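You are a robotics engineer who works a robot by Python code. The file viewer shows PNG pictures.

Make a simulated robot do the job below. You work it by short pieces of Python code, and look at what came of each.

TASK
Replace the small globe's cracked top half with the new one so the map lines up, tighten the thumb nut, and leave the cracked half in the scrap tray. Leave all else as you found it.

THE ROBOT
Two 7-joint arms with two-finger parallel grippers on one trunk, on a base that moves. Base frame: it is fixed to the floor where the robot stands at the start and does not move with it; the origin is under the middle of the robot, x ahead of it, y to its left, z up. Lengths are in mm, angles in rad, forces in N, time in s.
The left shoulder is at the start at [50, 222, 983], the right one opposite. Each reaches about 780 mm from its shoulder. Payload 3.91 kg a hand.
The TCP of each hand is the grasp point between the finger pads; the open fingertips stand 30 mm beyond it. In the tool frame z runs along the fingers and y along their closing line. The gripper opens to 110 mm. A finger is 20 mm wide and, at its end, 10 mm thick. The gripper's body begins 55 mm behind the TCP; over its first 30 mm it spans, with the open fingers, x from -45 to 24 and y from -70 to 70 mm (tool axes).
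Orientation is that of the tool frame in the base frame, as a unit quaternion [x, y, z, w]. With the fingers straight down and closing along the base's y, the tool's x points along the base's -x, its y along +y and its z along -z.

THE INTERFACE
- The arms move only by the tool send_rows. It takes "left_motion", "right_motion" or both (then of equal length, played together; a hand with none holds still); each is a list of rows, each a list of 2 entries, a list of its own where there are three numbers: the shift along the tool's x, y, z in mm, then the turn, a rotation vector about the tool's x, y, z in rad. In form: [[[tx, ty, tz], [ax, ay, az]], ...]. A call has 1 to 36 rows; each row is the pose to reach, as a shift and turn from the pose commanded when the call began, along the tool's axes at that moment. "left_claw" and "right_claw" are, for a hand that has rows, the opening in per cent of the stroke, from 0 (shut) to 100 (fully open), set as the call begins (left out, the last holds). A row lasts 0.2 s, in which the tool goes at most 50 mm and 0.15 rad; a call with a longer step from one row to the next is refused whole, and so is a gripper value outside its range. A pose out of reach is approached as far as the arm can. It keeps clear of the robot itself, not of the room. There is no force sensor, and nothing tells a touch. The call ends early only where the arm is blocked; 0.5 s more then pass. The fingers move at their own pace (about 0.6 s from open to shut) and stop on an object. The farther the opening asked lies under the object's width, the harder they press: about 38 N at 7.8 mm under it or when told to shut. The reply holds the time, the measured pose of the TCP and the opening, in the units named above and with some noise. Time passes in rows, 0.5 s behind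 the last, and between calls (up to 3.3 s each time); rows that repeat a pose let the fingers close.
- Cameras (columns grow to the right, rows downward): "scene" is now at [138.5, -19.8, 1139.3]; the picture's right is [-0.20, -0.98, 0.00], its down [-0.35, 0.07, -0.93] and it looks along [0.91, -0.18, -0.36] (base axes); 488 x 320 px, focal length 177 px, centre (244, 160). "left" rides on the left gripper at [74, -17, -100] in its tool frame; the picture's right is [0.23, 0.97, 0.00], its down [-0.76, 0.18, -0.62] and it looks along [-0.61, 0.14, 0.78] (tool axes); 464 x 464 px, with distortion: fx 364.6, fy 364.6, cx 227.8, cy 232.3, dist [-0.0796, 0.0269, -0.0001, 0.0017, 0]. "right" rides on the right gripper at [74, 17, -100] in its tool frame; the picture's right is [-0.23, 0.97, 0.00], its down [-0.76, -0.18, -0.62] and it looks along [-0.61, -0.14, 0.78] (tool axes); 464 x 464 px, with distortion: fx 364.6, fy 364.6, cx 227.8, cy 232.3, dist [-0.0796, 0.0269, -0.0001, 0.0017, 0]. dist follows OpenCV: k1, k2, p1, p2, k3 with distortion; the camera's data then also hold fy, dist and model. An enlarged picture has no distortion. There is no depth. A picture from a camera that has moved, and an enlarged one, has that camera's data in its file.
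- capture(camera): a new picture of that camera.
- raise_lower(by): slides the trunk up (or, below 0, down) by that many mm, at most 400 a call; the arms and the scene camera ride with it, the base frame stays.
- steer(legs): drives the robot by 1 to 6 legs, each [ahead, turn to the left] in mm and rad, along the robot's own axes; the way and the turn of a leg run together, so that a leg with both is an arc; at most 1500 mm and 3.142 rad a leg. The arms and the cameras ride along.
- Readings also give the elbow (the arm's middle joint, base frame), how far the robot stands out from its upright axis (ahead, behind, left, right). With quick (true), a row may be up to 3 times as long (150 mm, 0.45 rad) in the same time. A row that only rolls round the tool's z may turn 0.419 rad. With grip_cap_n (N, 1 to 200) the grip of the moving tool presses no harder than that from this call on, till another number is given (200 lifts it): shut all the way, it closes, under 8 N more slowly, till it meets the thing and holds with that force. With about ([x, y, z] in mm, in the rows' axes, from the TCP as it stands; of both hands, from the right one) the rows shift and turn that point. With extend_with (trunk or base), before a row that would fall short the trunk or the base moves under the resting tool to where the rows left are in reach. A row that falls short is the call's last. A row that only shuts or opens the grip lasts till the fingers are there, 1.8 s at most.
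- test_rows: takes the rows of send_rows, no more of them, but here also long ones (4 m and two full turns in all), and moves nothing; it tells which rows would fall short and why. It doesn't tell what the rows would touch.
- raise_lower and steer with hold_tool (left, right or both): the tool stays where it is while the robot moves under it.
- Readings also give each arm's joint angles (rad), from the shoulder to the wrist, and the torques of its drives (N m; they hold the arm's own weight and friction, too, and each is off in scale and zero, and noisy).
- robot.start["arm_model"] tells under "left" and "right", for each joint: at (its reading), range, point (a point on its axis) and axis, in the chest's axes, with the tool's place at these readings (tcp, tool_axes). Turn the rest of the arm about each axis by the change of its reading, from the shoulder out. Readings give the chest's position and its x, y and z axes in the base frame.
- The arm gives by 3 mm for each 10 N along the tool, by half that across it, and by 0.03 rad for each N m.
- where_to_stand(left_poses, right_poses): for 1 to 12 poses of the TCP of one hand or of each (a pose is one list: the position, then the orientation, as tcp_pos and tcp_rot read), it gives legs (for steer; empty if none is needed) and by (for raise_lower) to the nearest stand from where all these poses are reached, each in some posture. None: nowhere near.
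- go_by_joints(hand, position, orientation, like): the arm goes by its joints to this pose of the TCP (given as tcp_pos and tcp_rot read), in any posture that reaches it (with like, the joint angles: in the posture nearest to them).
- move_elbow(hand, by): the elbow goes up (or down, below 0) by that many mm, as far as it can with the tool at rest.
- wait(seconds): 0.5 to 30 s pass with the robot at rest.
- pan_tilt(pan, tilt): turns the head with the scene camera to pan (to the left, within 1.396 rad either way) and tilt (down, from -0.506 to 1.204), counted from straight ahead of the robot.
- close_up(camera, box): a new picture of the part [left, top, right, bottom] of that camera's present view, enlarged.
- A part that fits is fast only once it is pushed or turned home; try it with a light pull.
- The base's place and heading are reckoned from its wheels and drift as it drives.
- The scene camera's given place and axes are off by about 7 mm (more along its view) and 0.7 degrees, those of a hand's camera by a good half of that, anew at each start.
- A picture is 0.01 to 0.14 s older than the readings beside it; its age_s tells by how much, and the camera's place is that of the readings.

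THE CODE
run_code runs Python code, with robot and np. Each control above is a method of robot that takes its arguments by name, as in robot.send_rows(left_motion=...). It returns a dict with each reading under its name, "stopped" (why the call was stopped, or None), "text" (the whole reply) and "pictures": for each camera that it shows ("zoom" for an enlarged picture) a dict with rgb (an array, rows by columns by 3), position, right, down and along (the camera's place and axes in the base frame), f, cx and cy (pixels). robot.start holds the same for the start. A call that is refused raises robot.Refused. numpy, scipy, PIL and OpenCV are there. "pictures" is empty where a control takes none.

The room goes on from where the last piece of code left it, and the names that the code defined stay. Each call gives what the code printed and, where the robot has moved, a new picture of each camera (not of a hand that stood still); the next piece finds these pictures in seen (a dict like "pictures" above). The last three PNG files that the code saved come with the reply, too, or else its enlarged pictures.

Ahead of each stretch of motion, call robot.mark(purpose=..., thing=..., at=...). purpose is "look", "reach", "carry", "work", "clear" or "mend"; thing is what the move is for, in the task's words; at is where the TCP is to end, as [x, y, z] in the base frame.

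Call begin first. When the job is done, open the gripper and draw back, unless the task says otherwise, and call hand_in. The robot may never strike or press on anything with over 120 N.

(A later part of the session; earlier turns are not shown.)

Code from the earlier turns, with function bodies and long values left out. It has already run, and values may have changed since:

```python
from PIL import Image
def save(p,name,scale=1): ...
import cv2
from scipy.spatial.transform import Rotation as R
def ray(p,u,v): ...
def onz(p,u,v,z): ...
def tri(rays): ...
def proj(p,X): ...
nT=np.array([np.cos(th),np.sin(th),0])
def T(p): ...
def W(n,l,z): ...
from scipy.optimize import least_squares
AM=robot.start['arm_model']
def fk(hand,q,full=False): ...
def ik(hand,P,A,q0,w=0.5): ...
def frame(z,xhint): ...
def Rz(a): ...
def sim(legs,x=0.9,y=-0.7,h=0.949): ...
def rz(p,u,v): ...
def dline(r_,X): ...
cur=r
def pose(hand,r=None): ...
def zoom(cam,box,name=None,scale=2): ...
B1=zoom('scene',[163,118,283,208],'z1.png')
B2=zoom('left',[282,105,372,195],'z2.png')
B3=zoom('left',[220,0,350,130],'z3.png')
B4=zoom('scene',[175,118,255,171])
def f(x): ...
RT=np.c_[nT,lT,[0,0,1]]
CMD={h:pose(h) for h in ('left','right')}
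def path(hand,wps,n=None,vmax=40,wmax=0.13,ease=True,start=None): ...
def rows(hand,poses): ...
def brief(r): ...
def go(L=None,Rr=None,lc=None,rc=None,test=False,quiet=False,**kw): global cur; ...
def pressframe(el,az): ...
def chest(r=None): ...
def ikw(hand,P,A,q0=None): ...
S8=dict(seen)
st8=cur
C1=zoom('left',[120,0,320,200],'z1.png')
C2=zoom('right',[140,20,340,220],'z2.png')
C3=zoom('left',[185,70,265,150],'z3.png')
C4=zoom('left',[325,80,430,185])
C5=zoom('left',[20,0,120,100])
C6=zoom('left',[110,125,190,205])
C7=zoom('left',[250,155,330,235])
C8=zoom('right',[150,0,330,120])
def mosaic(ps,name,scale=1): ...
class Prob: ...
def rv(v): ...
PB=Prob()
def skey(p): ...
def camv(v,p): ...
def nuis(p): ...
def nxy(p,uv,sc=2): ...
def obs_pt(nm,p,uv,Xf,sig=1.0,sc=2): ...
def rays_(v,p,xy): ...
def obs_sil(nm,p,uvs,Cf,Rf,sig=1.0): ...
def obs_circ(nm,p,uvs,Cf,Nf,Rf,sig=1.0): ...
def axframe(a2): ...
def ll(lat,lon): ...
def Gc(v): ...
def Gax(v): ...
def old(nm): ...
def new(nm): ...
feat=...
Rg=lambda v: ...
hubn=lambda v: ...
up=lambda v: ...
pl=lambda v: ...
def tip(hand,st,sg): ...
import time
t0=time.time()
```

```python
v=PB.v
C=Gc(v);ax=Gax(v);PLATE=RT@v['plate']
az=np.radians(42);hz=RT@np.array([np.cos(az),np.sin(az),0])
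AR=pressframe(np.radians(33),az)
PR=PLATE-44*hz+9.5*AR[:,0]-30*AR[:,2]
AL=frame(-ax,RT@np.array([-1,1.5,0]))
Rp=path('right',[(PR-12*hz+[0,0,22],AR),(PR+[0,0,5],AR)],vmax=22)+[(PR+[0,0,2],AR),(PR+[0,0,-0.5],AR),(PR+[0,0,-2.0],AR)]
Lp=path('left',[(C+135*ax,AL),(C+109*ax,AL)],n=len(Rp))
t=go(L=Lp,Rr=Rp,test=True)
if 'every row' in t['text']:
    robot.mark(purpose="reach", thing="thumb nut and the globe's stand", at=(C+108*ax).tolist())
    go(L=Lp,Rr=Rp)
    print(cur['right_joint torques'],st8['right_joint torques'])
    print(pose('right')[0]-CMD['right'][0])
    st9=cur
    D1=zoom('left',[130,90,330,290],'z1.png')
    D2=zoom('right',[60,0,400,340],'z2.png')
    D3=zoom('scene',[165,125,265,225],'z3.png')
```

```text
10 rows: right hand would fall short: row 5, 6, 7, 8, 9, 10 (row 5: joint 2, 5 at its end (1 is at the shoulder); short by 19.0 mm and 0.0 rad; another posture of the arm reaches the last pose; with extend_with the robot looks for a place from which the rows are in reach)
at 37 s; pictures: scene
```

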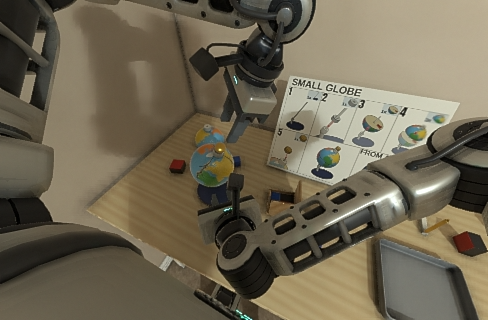

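```python
def presspose(eld,azd,r0=44):
    el=np.radians(eld);az=np.radians(azd);hz=RT@np.array([np.cos(az),np.sin(az),0]);AR=pressframe(el,az)
    return PLATE-r0*hz+9.5*AR[:,0]-30*AR[:,2],AR,hz
for eld,azd in [(33,50),(33,58),(33,66),(38,50),(38,58),(30,58)]:
    PR,AR,hz=presspose(eld,azd)
    Rp=path('right',[(PR-12*hz+[0,0,22],AR),(PR+[0,0,5],AR)],vmax=22)+[(PR+[0,0,-5.0],AR)]
    print(eld,azd,ikw('right',PR,AR),T(PR-190*AR[:,2]).round()); go(Rr=Rp,test=True)
```

```text
33 50 (array([ 1.63, -0.4 , -2.34,  1.72, -2.86,  0.93,  2.11]), np.float64(21.3), array([ 590.,  180., 1118.])) [507. 347. 894.]
8 rows: right hand would fall short: row 3, 4, 5, 6, 7, 8 (row 3: joint 2, 5 at its end (1 is at the shoulder); short by 11.0 mm and 0.017 rad; another posture of the arm reaches the last pose; with extend_with the robot looks for a place from which the rows are in reach)
33 58 (array([ 0.28, -0.  , -1.05,  1.72, -2.86,  0.86,  0.01]), np.float64(15.2), array([409.,  74., 833.])) [532. 329. 894.]
8 rows: right hand would fall short: row 2, 3, 4, 5, 6, 7, 8 (row 2: joint 2, 5 at its end (1 is at the shoulder); short by 6.0 mm and 0.017 rad; another posture of the arm reaches the last pose; with extend_with the robot looks for a place from which the rows are in reach)
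33 66 (array([ 0.85,  0.15, -1.61,  1.7 , -2.86,  0.65,  0.69]), np.float64(0.0), array([539.,  28., 919.])) [560. 314. 894.]
9 rows: right hand would fall short: row 2, 3, 4, 5, 6, 7, 8, 9 (row 2: joint 2, 5 at its end (1 is at the shoulder); short by 10.0 mm and 0.052 rad; another posture of the arm reaches the last pose; with extend_with the robot looks for a place from which the rows are in reach)
38 50 (array([ 1.66, -0.4 , -2.35,  1.71, -2.86,  0.86,  2.13]), np.float64(6.3), array([ 590.,  180., 1125.])) [515. 356. 910.]
8 rows: right hand would fall short: row 5, 6, 7, 8 (row 5: joint 2, 5 at its end (1 is at the shoulder); short by 20.0 mm and 0.035 rad; another posture of the arm reaches the last pose; with extend_with the robot looks for a place from which the rows are in reach)
38 58 (array([ 0.97,  0.06, -1.72,  1.71, -2.86,  0.85,  0.95]), np.float64(6.2), array([562.,  54., 946.])) [539. 339. 910.]
8 rows: right hand would fall short: row 3, 4, 5, 6, 7, 8 (row 3: joint 2, 5 at its end (1 is at the shoulder); short by 18.0 mm and 0.07 rad; another posture of the arm reaches the last pose; with extend_with the robot looks for a place from which the rows are in reach)
30 58 (array([-0.15, -0.31, -0.65,  1.72, -2.86,  0.86, -0.68]), np.float64(11.5), array([294., 162., 838.])) [529. 324. 885.]
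8 rows: right hand would fall short: row 2, 3, 4, 5, 6, 7, 8 (row 2: joint 2, 5 at its end (1 is at the shoulder); short by 11.0 mm and 0.035 rad; another posture of the arm reaches the last pose; with extend_with the robot looks for a place from which the rows are in reach)
at 37 s; pictures: scene
```

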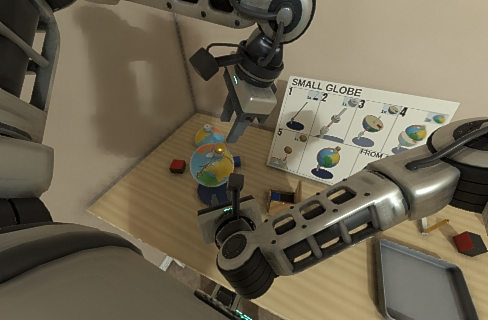

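```python
def ikm(hand,P,A,dz=0,q0=None,margin=0.06):
    c,Rc=chest(); c=c+[0,0,dz]; q0=np.array(cur[hand+'_joint angles']) if q0 is None else np.array(q0)
    rg=np.array(AM[hand]['range'])+[margin,-margin];q0=np.clip(q0,rg[:,0]+1e-3,rg[:,1]-1e-3)
    Pc=Rc.T@(P-c);Ac=Rc.T@A
    def f(q):
        p,a=fk(hand,q); return np.r_[p-Pc,200*R.from_matrix(a@Ac.T).as_rotvec(),0.7*(q-q0)]
    s=least_squares(f,q0,bounds=(rg[:,0],rg[:,1]),max_nfev=40)
    return s.x.round(2),round(np.linalg.norm(s.fun[:6]),1),T(Rc@fk(hand,s.x,True)[2][3]+c).round()
for dz in (0,-50,-90):
    for eld,azd in [(33,15),(33,30),(33,42),(40,15),(40,30),(40,42),(45,42)]:
        PR,AR,hz=presspose(eld,azd)
        print(dz,eld,azd,*ikm('right',PR,AR,dz))
    print('L up',*ikm('left',C+185*ax,AL,dz)); print('L nut',*ikm('left',C+108*ax,AL,dz))
```

```text
0 33 15 [ 1.19 -0.34 -1.99  1.59 -2.8   1.45  1.89] 44.8 [ 572.  168. 1007.]
0 33 30 [ 1.33 -0.34 -2.11  1.65 -2.8   1.29  1.9 ] 23.9 [ 585.  166. 1040.]
0 33 42 [ 1.48 -0.34 -2.21  1.7  -2.8   1.08  1.95] 22.6 [ 594.  165. 1081.]
0 40 15 [ 1.12 -0.34 -1.92  1.54 -2.8   1.46  1.79] 29.4 [564. 169. 990.]
0 40 30 [ 1.26 -0.34 -2.06  1.6  -2.8   1.3   1.81] 2.5 [ 579.  167. 1023.]
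0 40 42 [ 1.47 -0.33 -2.2   1.69 -2.8   1.05  1.92] 0.0 [ 595.  161. 1076.]
0 45 42 [ 1.39 -0.27 -2.09  1.66 -2.7   1.05  1.7 ] 0.0 [ 596.  146. 1056.]
L up [ 2.17  0.57 -1.91  1.94 -1.21  1.8  -2.8 ] 0.0 [ 556.  640. 1258.]
L nut [ 2.06  0.65 -2.03  2.05 -1.38  1.67 -2.78] 0.0 [ 559.  663. 1226.]
-50 33 15 [ 1.23 -0.34 -1.9   1.67 -2.8   1.55  1.84] 35.7 [577. 168. 970.]
-50 33 30 [ 1.39 -0.34 -2.04  1.74 -2.8   1.38  1.89] 8.6 [ 589.  167. 1009.]
-50 33 42 [ 1.62 -0.34 -2.18  1.81 -2.8   1.13  2.03] 6.8 [ 596.  165. 1070.]
-50 40 15 [ 1.15 -0.34 -1.82  1.63 -2.8   1.58  1.73] 23.7 [569. 169. 950.]
-50 40 30 [ 1.37 -0.34 -1.97  1.7  -2.71  1.37  1.8 ] 0.0 [ 588.  167. 1006.]
-50 40 42 [ 1.5  -0.25 -2.05  1.79 -2.72  1.12  1.77] 0.0 [ 603.  141. 1039.]
-50 45 42 [ 1.52 -0.25 -2.    1.75 -2.57  1.09  1.67] 0.0 [ 603.  142. 1044.]
L up [ 2.24  0.56 -1.86  1.87 -1.14  1.89 -2.86] 0.0 [ 545.  638. 1226.]
L nut [ 2.15  0.66 -1.96  2.01 -1.29  1.77 -2.83] 0.0 [ 547.  665. 1195.]
-90 33 15 [ 1.26 -0.34 -1.82  1.73 -2.8   1.63  1.79] 30.6 [580. 169. 939.]
-90 33 30 [ 1.44 -0.34 -1.96  1.79 -2.77  1.46  1.86] 0.0 [592. 167. 984.]
-90 33 42 [ 1.59 -0.25 -2.04  1.89 -2.8   1.19  1.89] 0.0 [ 604.  140. 1025.]
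-90 40 15 [ 1.16 -0.34 -1.72  1.68 -2.8   1.66  1.66] 22.3 [571. 169. 916.]
-90 40 30 [ 1.46 -0.33 -1.89  1.76 -2.62  1.41  1.76] 0.0 [594. 164. 990.]
-90 40 42 [ 1.58 -0.23 -1.95  1.85 -2.62  1.15  1.72] 0.0 [ 606.  135. 1022.]
-90 45 42 [ 1.59 -0.23 -1.91  1.81 -2.48  1.13  1.61] 0.0 [ 606.  135. 1024.]
L up [ 2.34  0.53 -1.86  1.79 -1.07  1.95 -2.93] 0.0 [ 531.  632. 1207.]
L nut [ 2.21  0.66 -1.91  1.96 -1.22  1.85 -2.88] 0.0 [ 538.  665. 1169.]
at 37 s; pictures: none, as the robot has not moved
```

```python
robot.mark(purpose="reach", thing="globe's stand", at=presspose(37,40,47)[0].tolist())
cur=robot.raise_lower(by=-55,hold_tool='left')
CMD={h:pose(h) for h in ('left','right')}
brief(cur)
AL=frame(-ax,RT@np.array([-1,1.2,0]))
PR,AR,hz=presspose(37,40,47)
Rp=path('right',[(PR-10*hz+[0,0,18],AR),(PR+[0,0,5],AR)],vmax=18)+[(PR+[0,0,2],AR),(PR+[0,0,-0.5],AR),(PR+[0,0,-2.0],AR)]
Lp=path('left',[(C+135*ax,AL),(C+109*ax,AL)],n=len(Rp))
t=go(L=Lp,Rr=Rp,test=True)
st9=cur
E1=zoom('left',[120,0,320,200]);E2=zoom('right',[60,0,400,340],'z2.png')
E3=zoom('scene',[155,105,285,235],'z3.png')
```

```text
left T [ 647.8  447.4 1043.4] err(tool) [0. 0. 0.] [0. 0. 0.] gap 46.0 q [2.269, 0.565, -1.868, 1.894, -1.124, 1.888, -2.745] elbow [ 541.  640. 1226.]
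right T [562.9 437.6 826. ] err(tool) [0. 0. 0.] [0. 0. 0.] gap 24.3 q [1.578, -0.211, -2.072, 2.091, -2.861, 1.358, 1.951] elbow [ 609.  127. 1056.]
t 38.1 stopped None chest [386.6, 79.6, 1062.5]
9 rows: every row is in reach
at 38 s; pictures: scene, right, z2.png, z3.png
```

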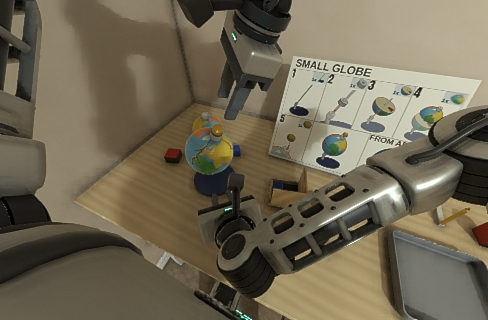

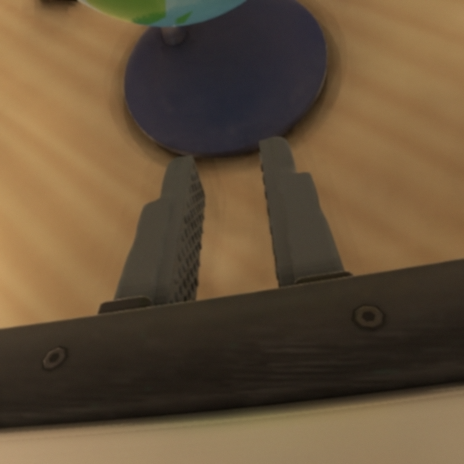

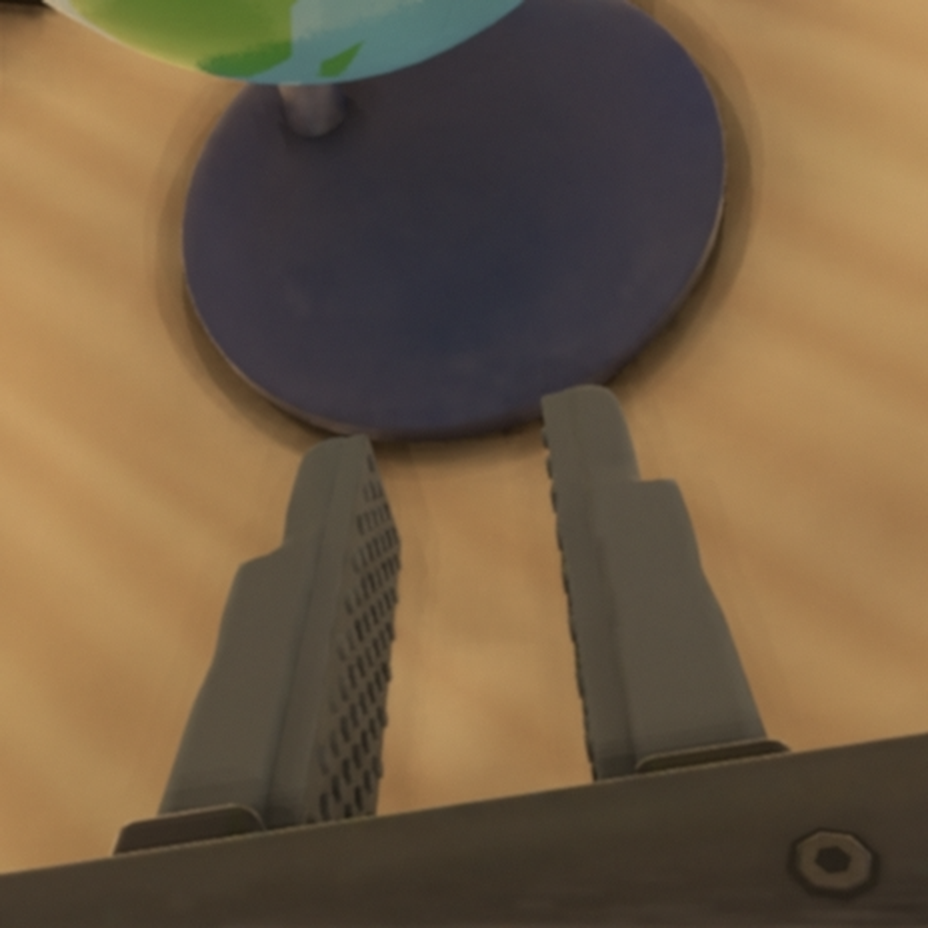

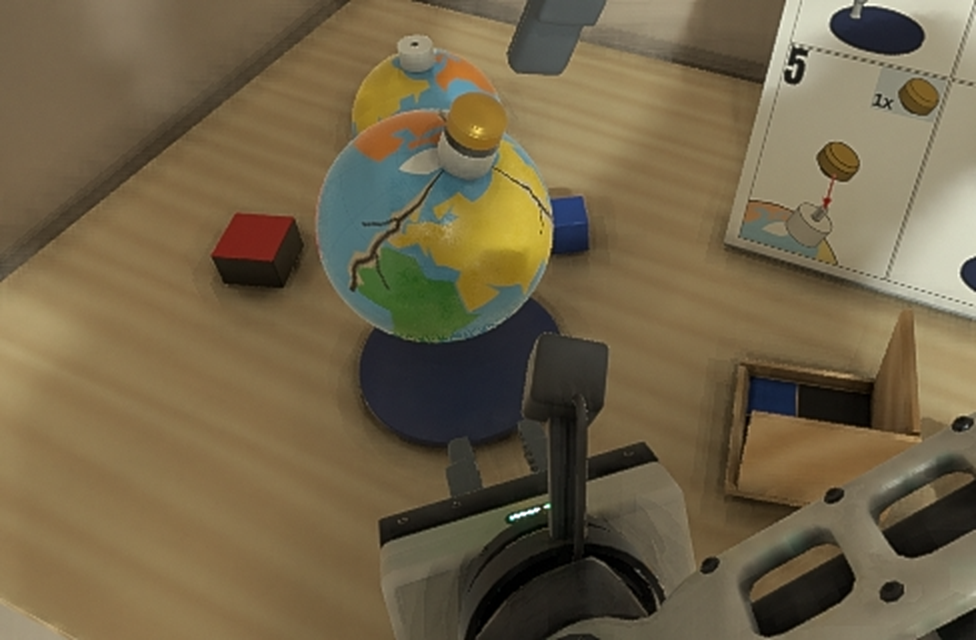

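```python
obs_circ('plate',E2,[(183,240),(205,145),(245,88),(215,335),(430,430),(724,160),(700,70),(640,10),(690,280)],pl,up,lambda v:v['rp'][0],1.5)
obs_sil('silE2',E2,[(45,2),(150,57),(300,85),(430,56),(520,3)],Gc,Rg)
obs_sil('silE3',E3,[(316,225),(553,228),(435,343),(400,114)],Gc,Rg)
PB.solve();PB.show('m_left','m_right','C','ax','Rg','Cn','hh','hn','plate','rp')
v=PB.v
C=Gc(v);ax=Gax(v);PLATE=RT@v['plate']
AL=frame(-ax,RT@np.array([-1,1.2,0]))
PR,AR,hz=presspose(37,40,47)
Rp=path('right',[(PR-10*hz+[0,0,18],AR),(PR+[0,0,5],AR)],vmax=18)+[(PR+[0,0,2],AR),(PR+[0,0,-0.5],AR),(PR+[0,0,-2.0],AR)]
Lp=path('left',[(C+135*ax,AL),(C+108.5*ax,AL)],n=len(Rp))
t=go(L=Lp,Rr=Rp,test=True)
if 'every row' in t['text']:
    robot.mark(purpose="reach", thing="thumb nut and the globe's stand", at=(C+108*ax).tolist())
    go(L=Lp,Rr=Rp)
    print(cur['right_joint torques'],st9['right_joint torques'])
    print(pose('right')[0]-CMD['right'][0])
    st10=cur
    D1=zoom('left',[120,70,330,280],'z1.png')
    D2=zoom('right',[60,0,400,340],'z2.png')
    D3=zoom('scene',[175,105,265,165],'z3.png')
```

```text
cost 45.1 nres 330 nvar 115
  big nut top [ 4.4 -0.1  0.4  0.5]
m_left [ 5.31  1.35  4.24  0.   -0.01 -0.  ] +- [0.446 0.637 1.093 0.002 0.002 0.002]
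m_right [-0.41  4.26  5.42 -0.   -0.   -0.  ] +- [0.591 0.833 1.204 0.004 0.003 0.004]
C [651.43 519.01 873.82] +- [0.355 0.357 0.796]
ax [ 0.007 -0.395] +- [0.003 0.002]
Rg [60.52] +- [0.228]
Cn [852.47 667.43 755.69] +- [1.3   0.748 1.511]
hh [74.49] +- [0.38]
hn [79.19 87.9 ] +- [0.736 0.601]
plate [651.23 519.01 764.59] +- [0.894 0.986 1.922]
rp [61.89] +- [0.619]
9 rows: every row is in reach
NOTE ["left joints allow a turn about the tool's z of: [0.175, -5.934]", "right joints allow a turn about the tool's z of: [1.222, -5.061]"]
left T [649.7 475.4 973. ] err(tool) [ 1.1 -2.5  0.2] [-0.004  0.003 -0.004] gap 46.0 q [2.143, 0.67, -1.946, 2.012, -1.286, 1.785, -2.721] elbow [ 548.  665. 1190.]
right T [598.9 476.2 797.2] err(tool) [ 5.7 -0.9 -7.3] [ 0.002  0.028 -0.002] gap 24.2 q [1.506, -0.276, -2.066, 1.822, -2.805, 1.206, 1.868] elbow [ 602.  147. 1033.]
t 40.9 stopped None chest [384.6, 80.9, 1061.9]
[3.37, 0.66, -0.84, -1.56, 1.87, -1.1, 0.27] [9.08, -0.11, 3.87, -0.98, -0.53, 0.1, 0.06]
[-2.43   0.616  8.966]
at 41 s; pictures: scene, right, left, z1.png, z2.png, z3.png
```

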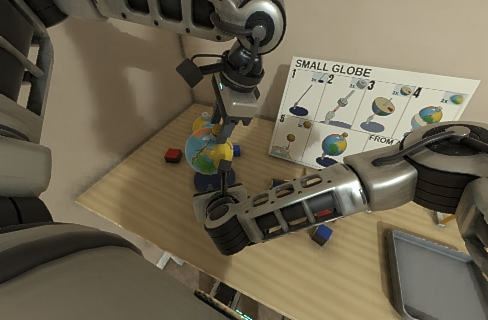

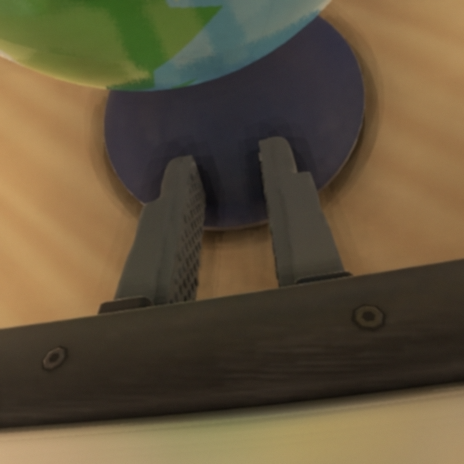

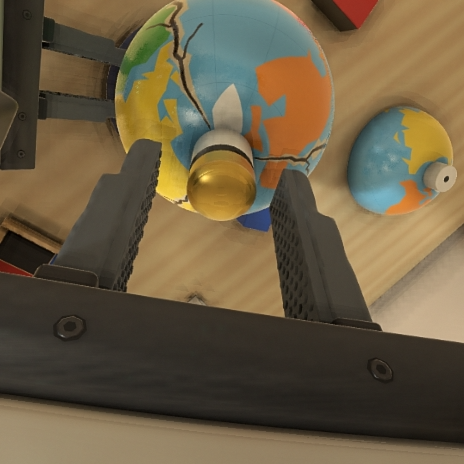

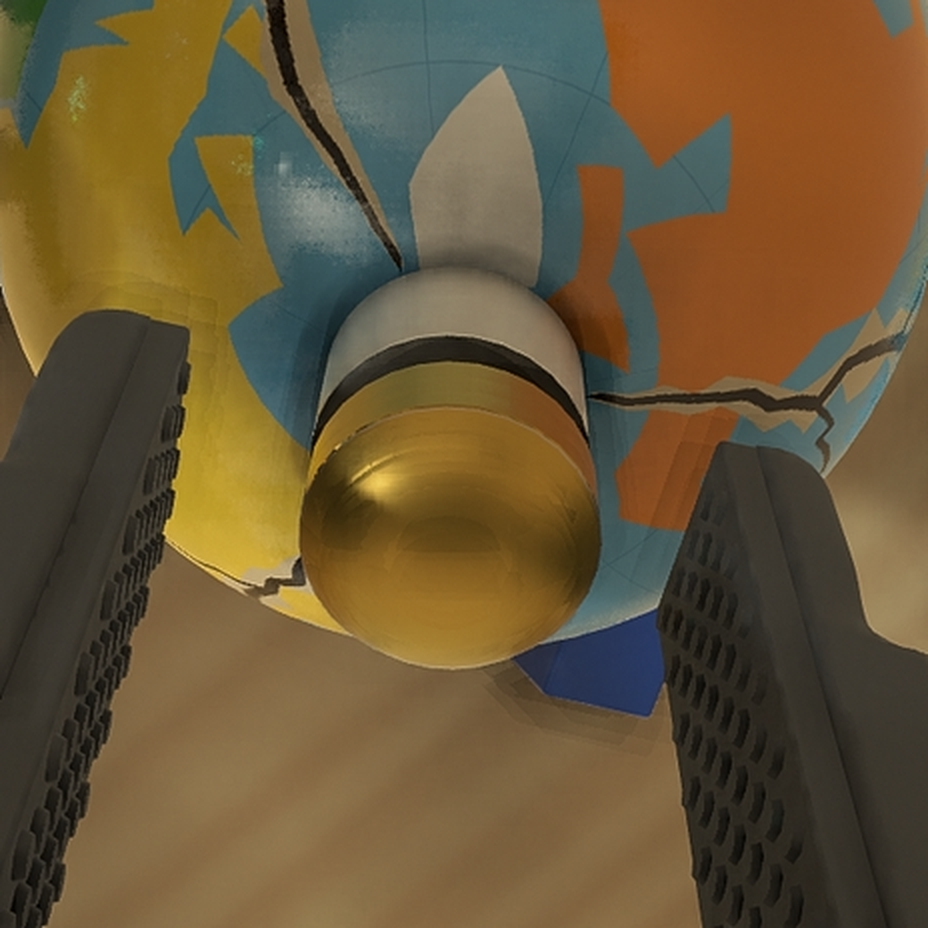

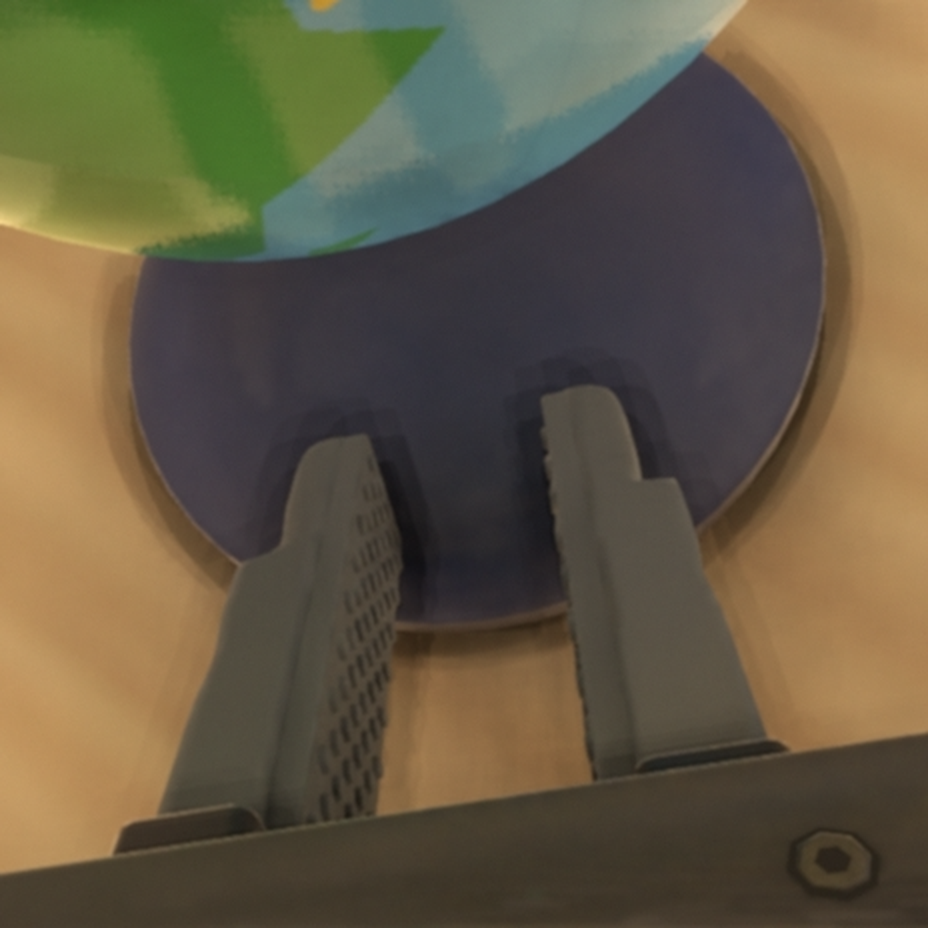

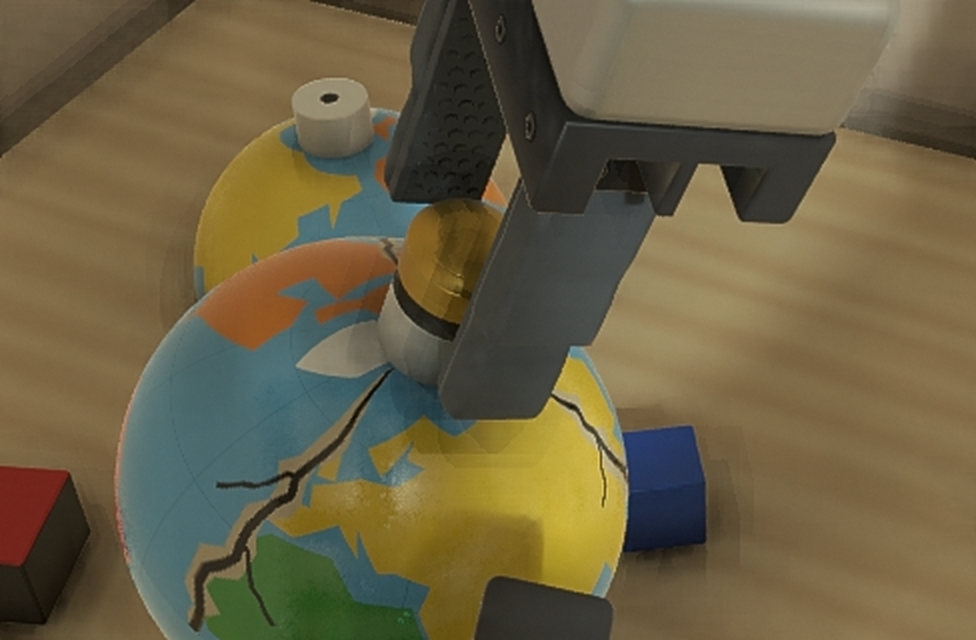

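```python
for nm,p,uv in [('green',D1,(501,66)),('hud1',D1,(731,114)),('hud2',D1,(726,211)),('hud3',D1,(628,233)),('alaska2',D1,(619,523)),('italy',D1,(90,22)),('greece',D1,(64,52)),('levant',D1,(27,149)),
                ('green',D3,(297,368)),('ck1',D3,(217,485)),('ck2',D3,(603,504)),('newf',D3,(251,349)),('arabia',D2,(318,11))]:
    obs_pt(nm+'_o_'+skey(p),p,uv,old(nm))
obs_pt('hubn',D3,(329,98),hubn);obs_pt('kam n',D3,(334,227),new('kam'))
obs_circ('nut top',D1,[(301,530),(601,530),(452,405),(452,669),(350,437),(555,440)],lambda v:Gc(v)+v['hn'][1]*Gax(v),Gax,lambda v:v['rn'][0],2)
obs_circ('nut bot',D1,[(452,361),(360,391),(545,392)],lambda v:Gc(v)+v['hn'][0]*Gax(v),Gax,lambda v:v['rn'][0],1.5)
obs_circ('hub top',D1,[(455,334),(360,366),(550,368)],lambda v:Gc(v)+v['hh'][0]*Gax(v),Gax,lambda v:v['rh'][0],1.5)
obs_sil('silD2',D2,[(0,221),(140,254),(250,261),(450,217),(600,135),(745,2)],Gc,Rg)
obs_circ('plate',D2,[(131,340),(160,475),(235,563),(470,625),(823,270),(790,145),(710,57),(760,455)],pl,up,lambda v:v['rp'][0],1.5)
obs_pt('tipL-',D1,(189,328),tip('left',st10,-1),1.5);obs_pt('tipL+',D1,(721,445),tip('left',st10,1),1.5)
D4=zoom('left',[340,100,464,224],'z1.png');D5=zoom('left',[20,0,160,140],'z2.png')
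PB.solve();PB.show('m_left','m_right','m_scene','C','ax','Rg','Cn','hh','hn','rn','plate','rp','tip')
v=PB.v;C=Gc(v);ax=Gax(v)
P,A=pose('left')
for h in (v['hh'][0],v['hn'][0],v['hn'][1]): print('in tool',(A.T@(C+h*ax-P)).round(2))
print(A.T@ax)
P,A=pose('right');print('R contact',T(P+A@[-9,0,30]))
```

```text
cost 69.3 nres 408 nvar 133
  big nut top [ 4.4 -0.2  0.2  0.6]
m_left [ 5.5   0.65  4.98  0.   -0.01 -0.  ] +- [0.381 0.536 0.988 0.002 0.002 0.002]
m_right [-0.61  4.57  6.9   0.   -0.   -0.  ] +- [0.424 0.608 1.044 0.003 0.003 0.003]
m_scene [  5.64   0.5  -15.1   -0.02   0.     0.01] +- [1.231 1.177 1.946 0.003 0.003 0.004]
C [651.21 518.58 874.01] +- [0.314 0.319 0.708]
ax [ 0.007 -0.394] +- [0.003 0.002]
Rg [60.2] +- [0.187]
Cn [851.61 666.69 755.5 ] +- [1.173 0.705 1.423]
hh [74.2] +- [0.331]
hn [79.11 87.53] +- [0.565 0.496]
rn [13.21] +- [0.085]
plate [649.91 517.41 767.59] +- [0.775 0.861 1.562]
rp [60.93] +- [0.547]
tip [ 9.03  0.93 30.1 ] +- [0.386 0.151 0.458]
in tool [-1.17  1.98 33.77]
in tool [-1.15  2.01 28.85]
in tool [-1.12  2.04 20.44]
[ 0.004  0.005 -1.   ]
R contact [613.614 488.625 772.491]
at 41 s; pictures: z1.png, z2.png
```

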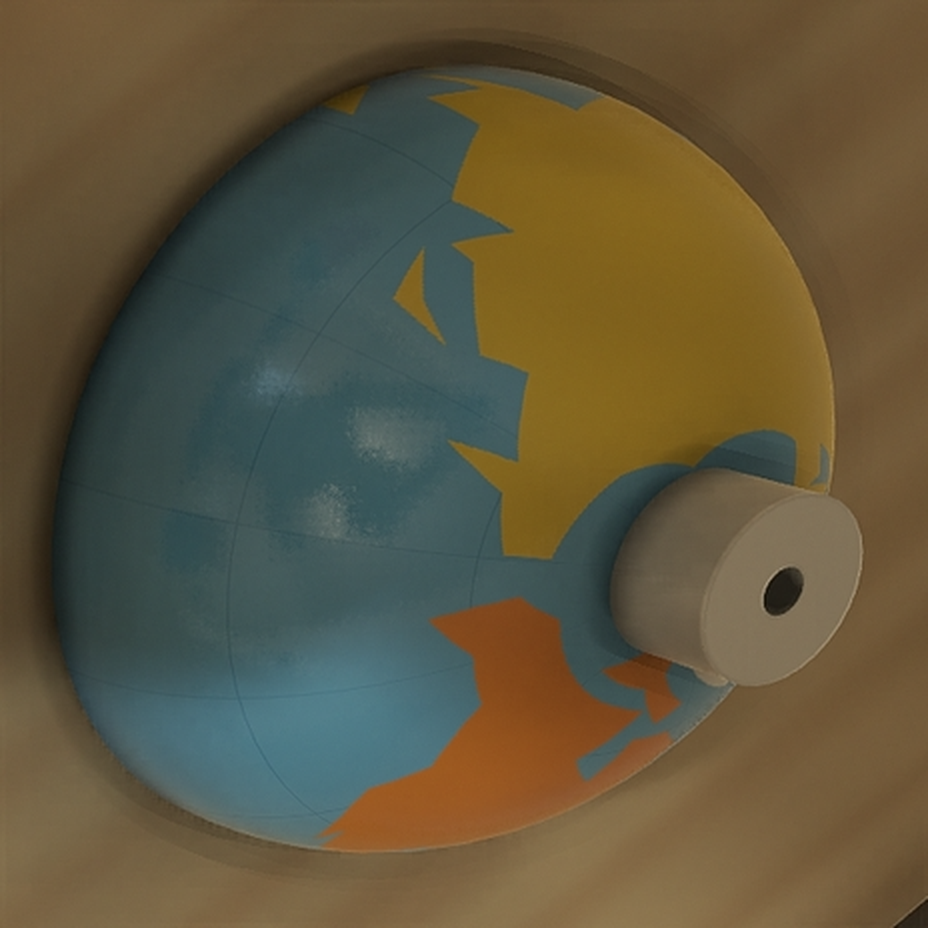

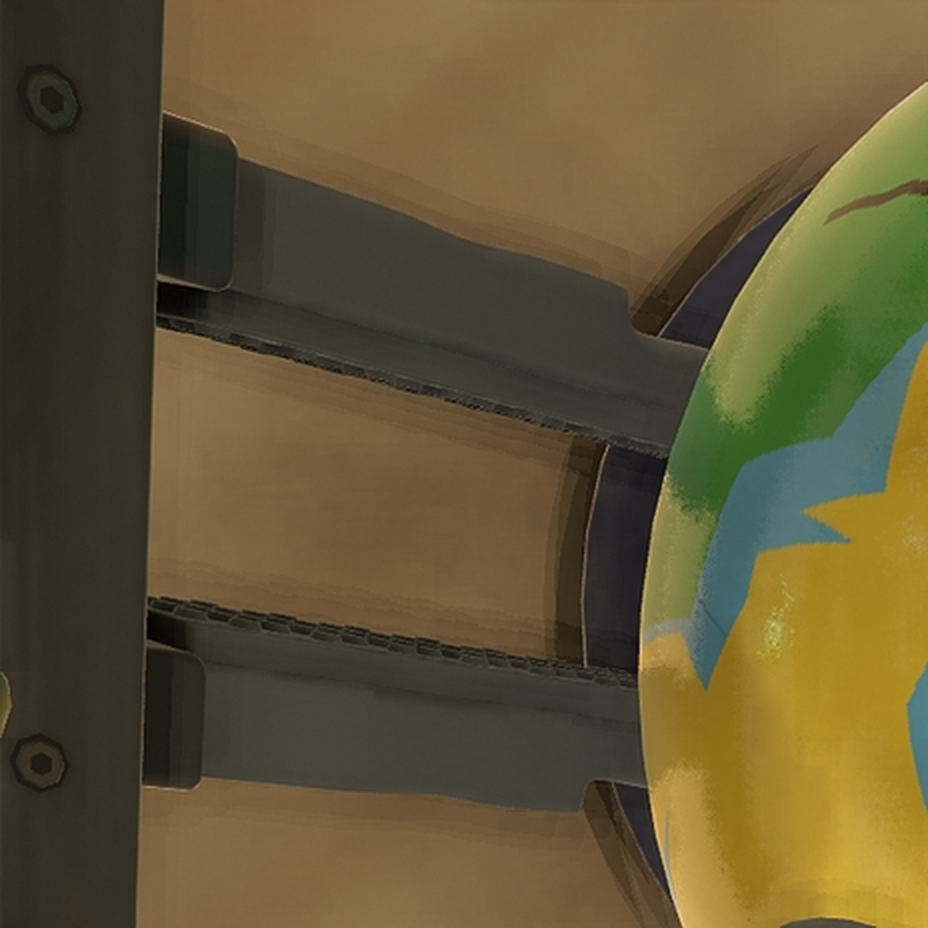

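```python
P0,A0=CMD['left']
Pn=P0+A0@np.array([-1.15,2.0,0.8])
robot.mark(purpose="reach", thing="thumb nut", at=Pn.tolist())
go(L=[(Pn,A0)],quiet=True)
P,A=pose('left');print('nut in tool',(A.T@(C+v['hn'][0]*ax-P)).round(2))
go(L=[(Pn,A0)],lc=0)
st11=cur
F1=zoom('left',[120,70,330,280],'z1.png')
def roll(hand,ang,step=0.3,dz=0):
    P0,A0=CMD[hand];n=int(np.ceil(abs(ang)/step))
    return [(P0+A0[:,2]*dz*(i+1)/n,A0@Rz(ang*(i+1)/n)) for i in range(n)]
robot.mark(purpose="work", thing="thumb nut", at=Pn.tolist())
go(L=roll('left',-1.2,0.2))
print(cur['left_joint torques'],st11['left_joint torques'])
st12=cur
F2=zoom('left',[120,70,330,280],'z2.png')
F3=zoom('right',[60,0,400,340],'z3.png')
```

```text
NOTE ["left joints allow a turn about the tool's z of: [0.175, -5.934]"]
nut in tool [ 0.83 -2.11 28.42]
NOTE ["left joints allow a turn about the tool's z of: [0.175, -5.934]"]
left T [654.  475.  971.3] err(tool) [-1.5 -2.1  0.7] [ 0.004 -0.    -0.002] gap 24.7 q [2.154, 0.663, -1.974, 2.0, -1.283, 1.758, -2.737] elbow [ 545.  665. 1195.]
right T [599.4 476.1 797.1] err(tool) [ 5.8 -0.4 -7. ] [-0.001  0.025 -0.001] gap 24.5 q [1.511, -0.283, -2.08, 1.815, -2.805, 1.197, 1.883] elbow [ 601.  150. 1038.]
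t 42.6 stopped None chest [384.6, 79.2, 1066.1]
NOTE ["left joints allow a turn about the tool's z of: [1.396, -4.712]"]
left T [654.6 478.2 973.1] err(tool) [-0.5  1.1  0.3] [-0.001 -0.    -0.002] gap 24.5 q [2.244, 0.637, -2.065, 1.998, -1.236, 1.702, -1.567] elbow [ 540.  660. 1208.]
right T [599.2 476.2 797.1] err(tool) [ 5.8 -0.6 -7.1] [ 0.002  0.026 -0.002] gap 24.5 q [1.522, -0.279, -2.07, 1.826, -2.794, 1.201, 1.878] elbow [ 602.  149. 1039.]
t 44.1 stopped None chest [384.6, 79.3, 1061.7]
[9.85, -1.94, 4.13, -1.62, 0.28, -0.11, -0.01] [10.77, -0.83, 3.92, -2.03, -0.43, 1.26, -0.09]
at 44 s; pictures: scene, left, z1.png, z2.png, z3.png
```

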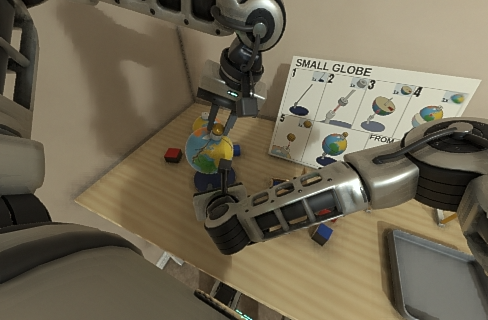

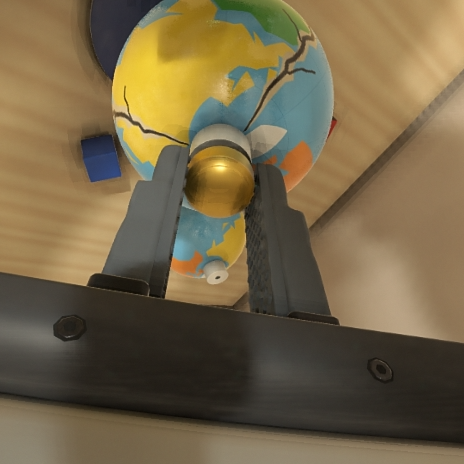

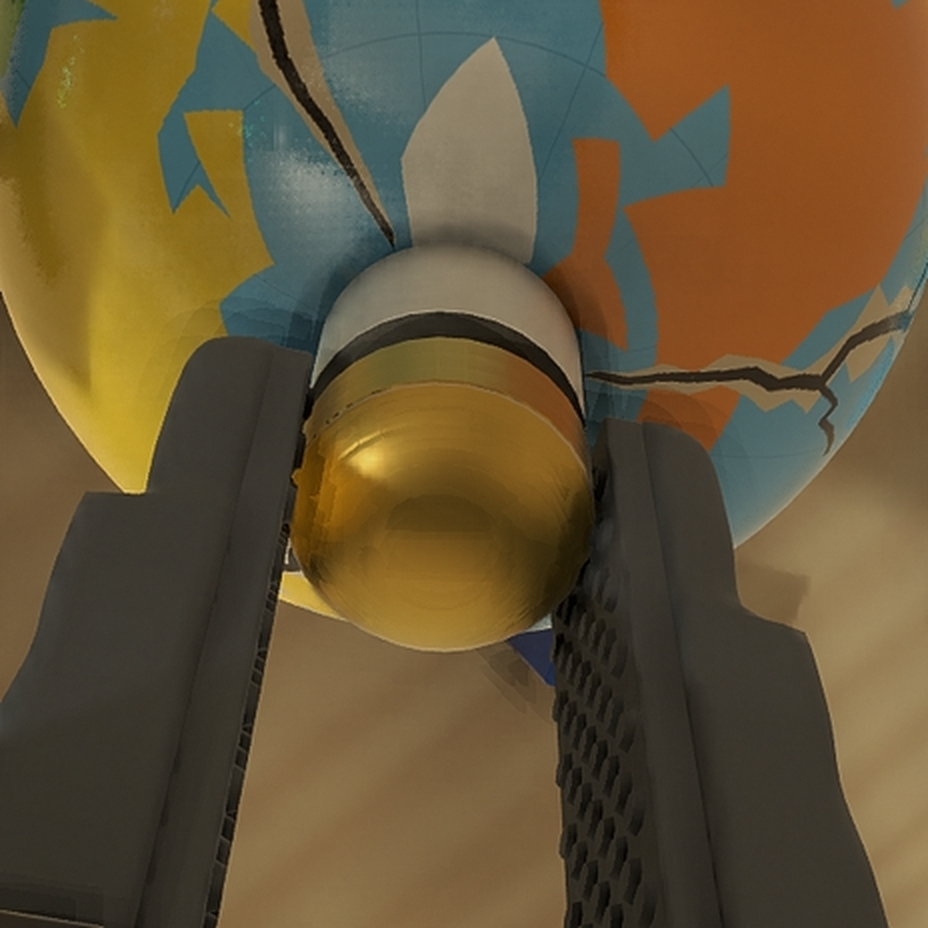

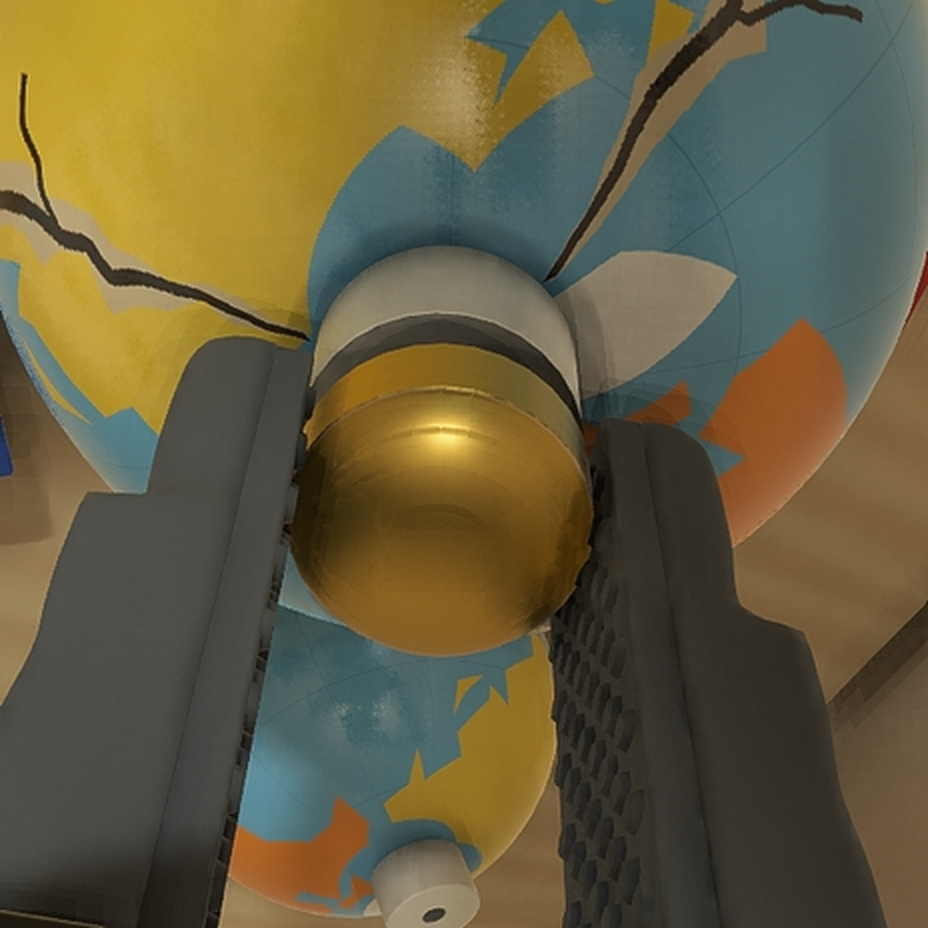

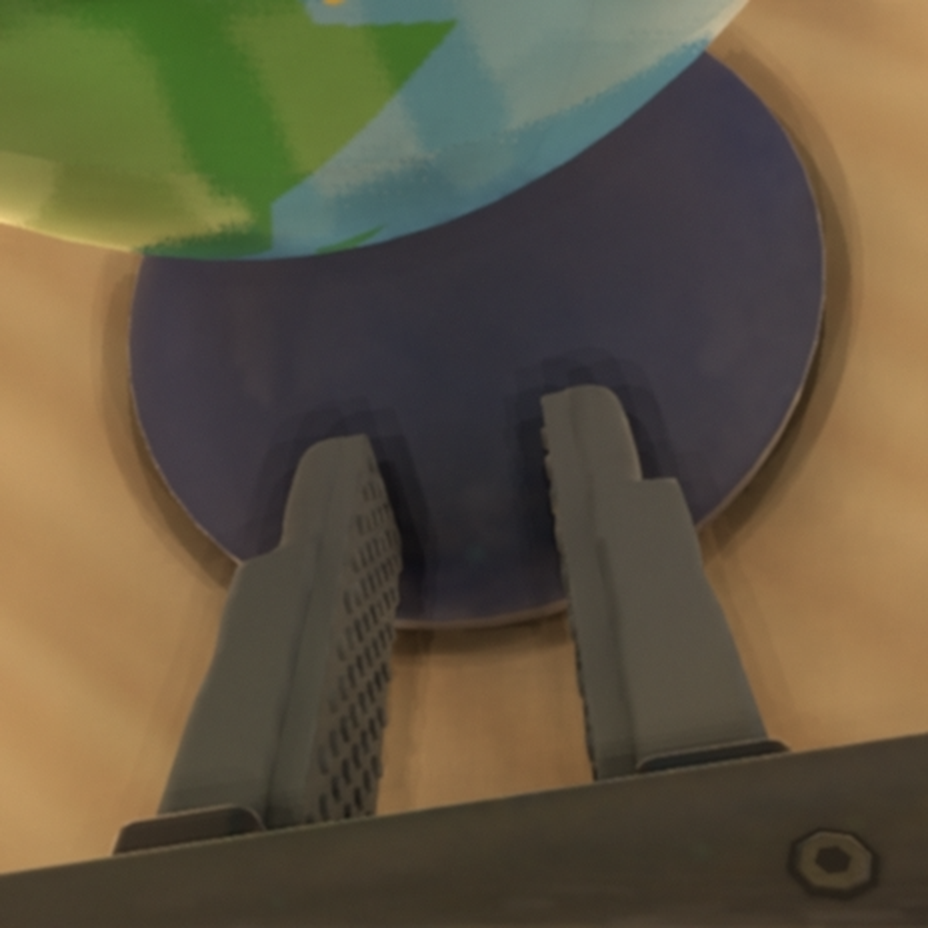

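```python
def camT(p):
    """calibrated camera in tool frame of its hand"""
    v={k:x for k,x in PB.v.items() if not k.startswith('n_')}
    o,Rc=camv(v,p);P,A=pose(p['cam'],p['state']);return A.T@(o-P),A.T@Rc
MT={'left':[camT(p) for p in (B2,C1,D1,F1,F2)],'right':[camT(p) for p in (C2,E2,D2,F3)]}
MT={h:(np.mean([m[0] for m in ms],0),R.from_matrix([m[1] for m in ms]).mean().as_matrix()) for h,ms in MT.items()}
print(MT)
def circ_tool(p,uvs,rad,x0=(0,0,20),nrm=(0,0,1)):
    o,Rc=MT[p['cam']];xy=nxy(p,uvs);d=np.c_[xy,np.ones(len(xy))]@Rc.T;n_=np.array(nrm,float)
    def f(c):
        t=((c-o)@n_)/(d@n_);return np.linalg.norm(o+d*t[:,None]-c,axis=1)-rad
    s=least_squares(f,np.array(x0,float));return s.x.round(2),s.fun.round(2)
print(circ_tool(D1,[(301,530),(601,530),(452,405),(452,669),(350,437),(555,440)],13.21))
print(circ_tool(F1,[(291,518),(594,515),(443,382),(443,651),(345,411),(545,414)],13.21))
print(circ_tool(F2,[(290,522),(593,520),(443,388),(443,657),(345,416),(545,421)],13.21))
for st in (st11,st12):
    P,A=pose('left',st);print((A.T@(C+87.5*ax-P)).round(2))
print(T(CMD['left'][0]))
```

```text
{'left': (array([ 71.669, -11.583, -97.378]), array([[ 0.228, -0.762, -0.606],
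       [ 0.974,  0.184,  0.135],
       [ 0.008, -0.621,  0.784]])), 'right': (array([ 67.051,  15.436, -97.122]), array([[-0.226, -0.762, -0.607],
       [ 0.974, -0.175, -0.143],
       [ 0.003, -0.623,  0.782]]))}
(array([-0.04,  1.85, 18.92]), array([-0.21, -0.26,  0.1 ,  0.18,  0.04,  0.13]))
(array([ 1.9,  0.7, 18.8]), array([-0.2 , -0.32,  0.05,  0.21,  0.02,  0.22]))
(array([ 1.59,  0.69, 18.29]), array([-0.23, -0.33,  0.07,  0.22,  0.04,  0.21]))
[ 2.66 -0.23 19.12]
[ 3.13 -0.85 19.51]
[654.493 476.957 972.945]
at 44 s; pictures: none, as the robot has not moved
```

```python
def turn(hand,ang,ex=(0,0,0),dz=0,step=0.35,claw=None,quiet=False,**kw):
    global cur
    n=int(np.ceil(abs(ang)/step)); ex=np.array(ex,float)
    rws=[[[0,0,dz*(i+1)/n],[0,0,ang*(i+1)/n]] for i in range(n)]
    a={hand+'_motion':rws}
    if claw is not None: a[hand+'_claw']=float(claw)
    if np.any(ex): a['about']=ex.tolist()
    r=robot.send_rows(**a,**kw);cur=r
    P0,A0=CMD[hand];A=A0@Rz(ang);CMD[hand]=(P0+A0@(ex+[0,0,dz])-A@ex,A)
    extra=[l for l in r['text'].split('\n') if not l.startswith(('time_s','left_','right_','trunk travel','robot x','stands out','chest','head pan'))]
    if extra: print('NOTE',extra)
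    if not quiet or r['stopped']: brief(r)
    return r
def onaxis(hand='left'):
    P,A=pose(hand);d=P-C;h=d@ax;print('h',round(h,2),'lateral(T)',T(d-h*ax).round(2),'torques',cur[hand+'_joint torques'])
onaxis()
turn('left',-2.2,ex=(2.2,0,0));onaxis()
st13=cur
F4=zoom('left',[120,70,330,280],'z1.png')
F5=zoom('scene',[175,105,265,165],'z2.png')
```

```text
h 107.01 lateral(T) [2.65 1.73 0.72] torques [9.85, -1.94, 4.13, -1.62, 0.28, -0.11, -0.01]
NOTE ["left joints allow a turn about the tool's z of: [3.665, -2.443]"]
left T [650.6 479.2 973.2] err(tool) [-1.  -1.5  0.7] [ 0.002 -0.002 -0.   ] gap 24.5 q [2.379, 0.576, -2.218, 2.014, -1.161, 1.587, 0.592] elbow [ 525.  644. 1238.]
right T [599.2 476.2 797.1] err(tool) [ 5.8 -0.6 -7.1] [ 0.002  0.027 -0.002] gap 24.1 q [1.524, -0.279, -2.07, 1.826, -2.794, 1.201, 1.878] elbow [ 602.  149. 1035.]
t 45.9 stopped None chest [384.5, 79.2, 1061.2]
h 106.66 lateral(T) [-1.33  2.64  1.14] torques [8.09, -2.77, 3.05, -2.08, 0.3, 0.02, -0.02]
at 46 s; pictures: scene, left, z1.png, z2.png
```

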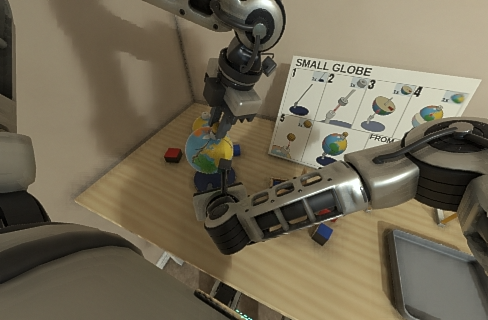

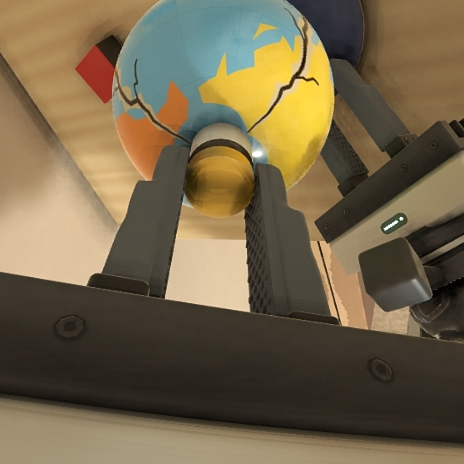

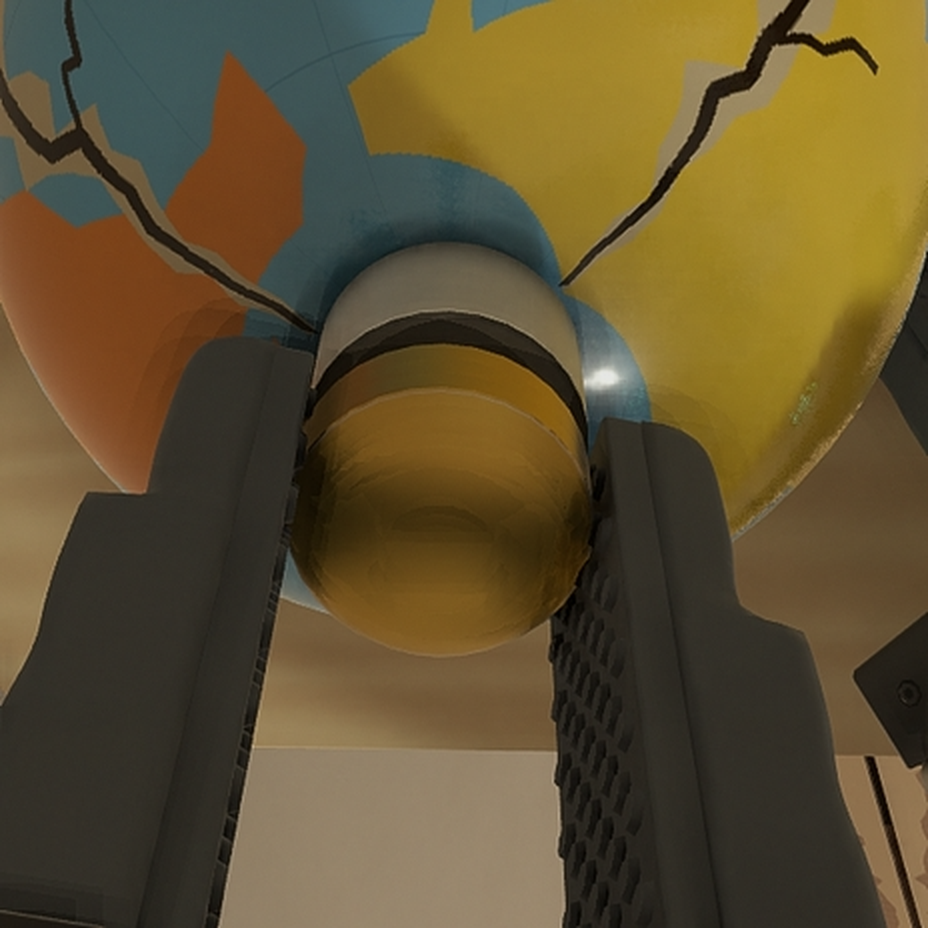

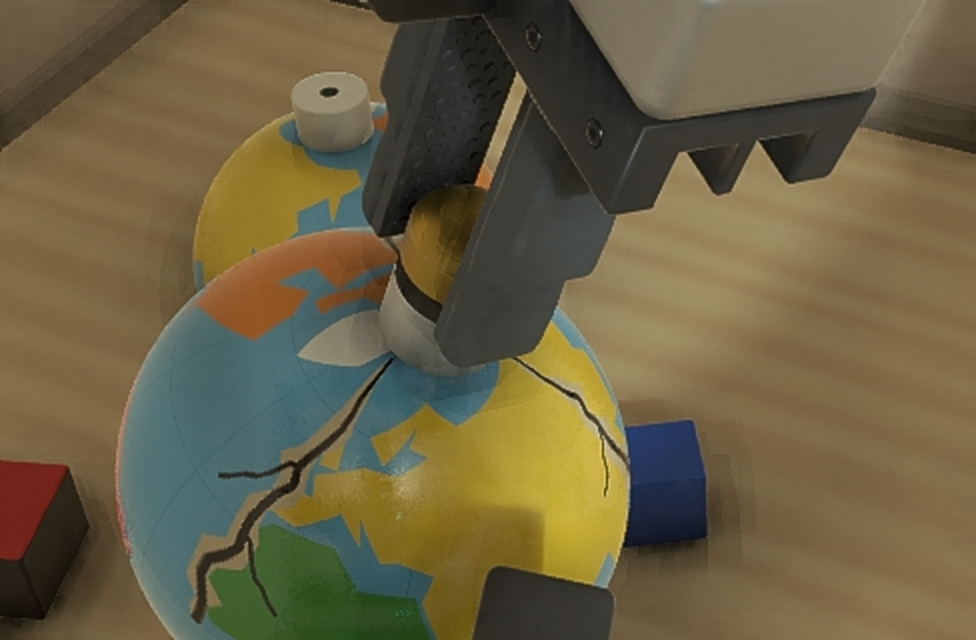

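```python
turn('left',-2.3,ex=(2.2,0,0),dz=-2.0);onaxis()
st14=cur
F6=zoom('left',[120,70,330,280],'z1.png')
F7=zoom('scene',[175,105,265,165],'z2.png')
F8=zoom('right',[60,0,400,340],'z3.png')
```

```text
NOTE ["left joints allow a turn about the tool's z of: [5.934, -0.175]"]
left T [653.4 474.6 973.1] err(tool) [0.7 0.7 0.9] [-0.001  0.001 -0.002] gap 24.5 q [2.442, 0.508, -2.311, 2.005, -1.108, 1.501, 2.864] elbow [ 519.  628. 1261.]
right T [599.3 476.3 797.1] err(tool) [ 5.9 -0.6 -6.9] [ 0.002  0.026 -0.002] gap 24.4 q [1.52, -0.281, -2.073, 1.822, -2.798, 1.201, 1.88] elbow [ 601.  149. 1039.]
t 47.8 stopped None chest [384.8, 79.1, 1061.6]
h 108.42 lateral(T) [ 1.44 -1.31 -0.57] torques [9.16, -1.56, 3.37, -2.18, 0.6, 0.12, -0.04]
at 48 s; pictures: scene, left, z1.png, z2.png, z3.png
```

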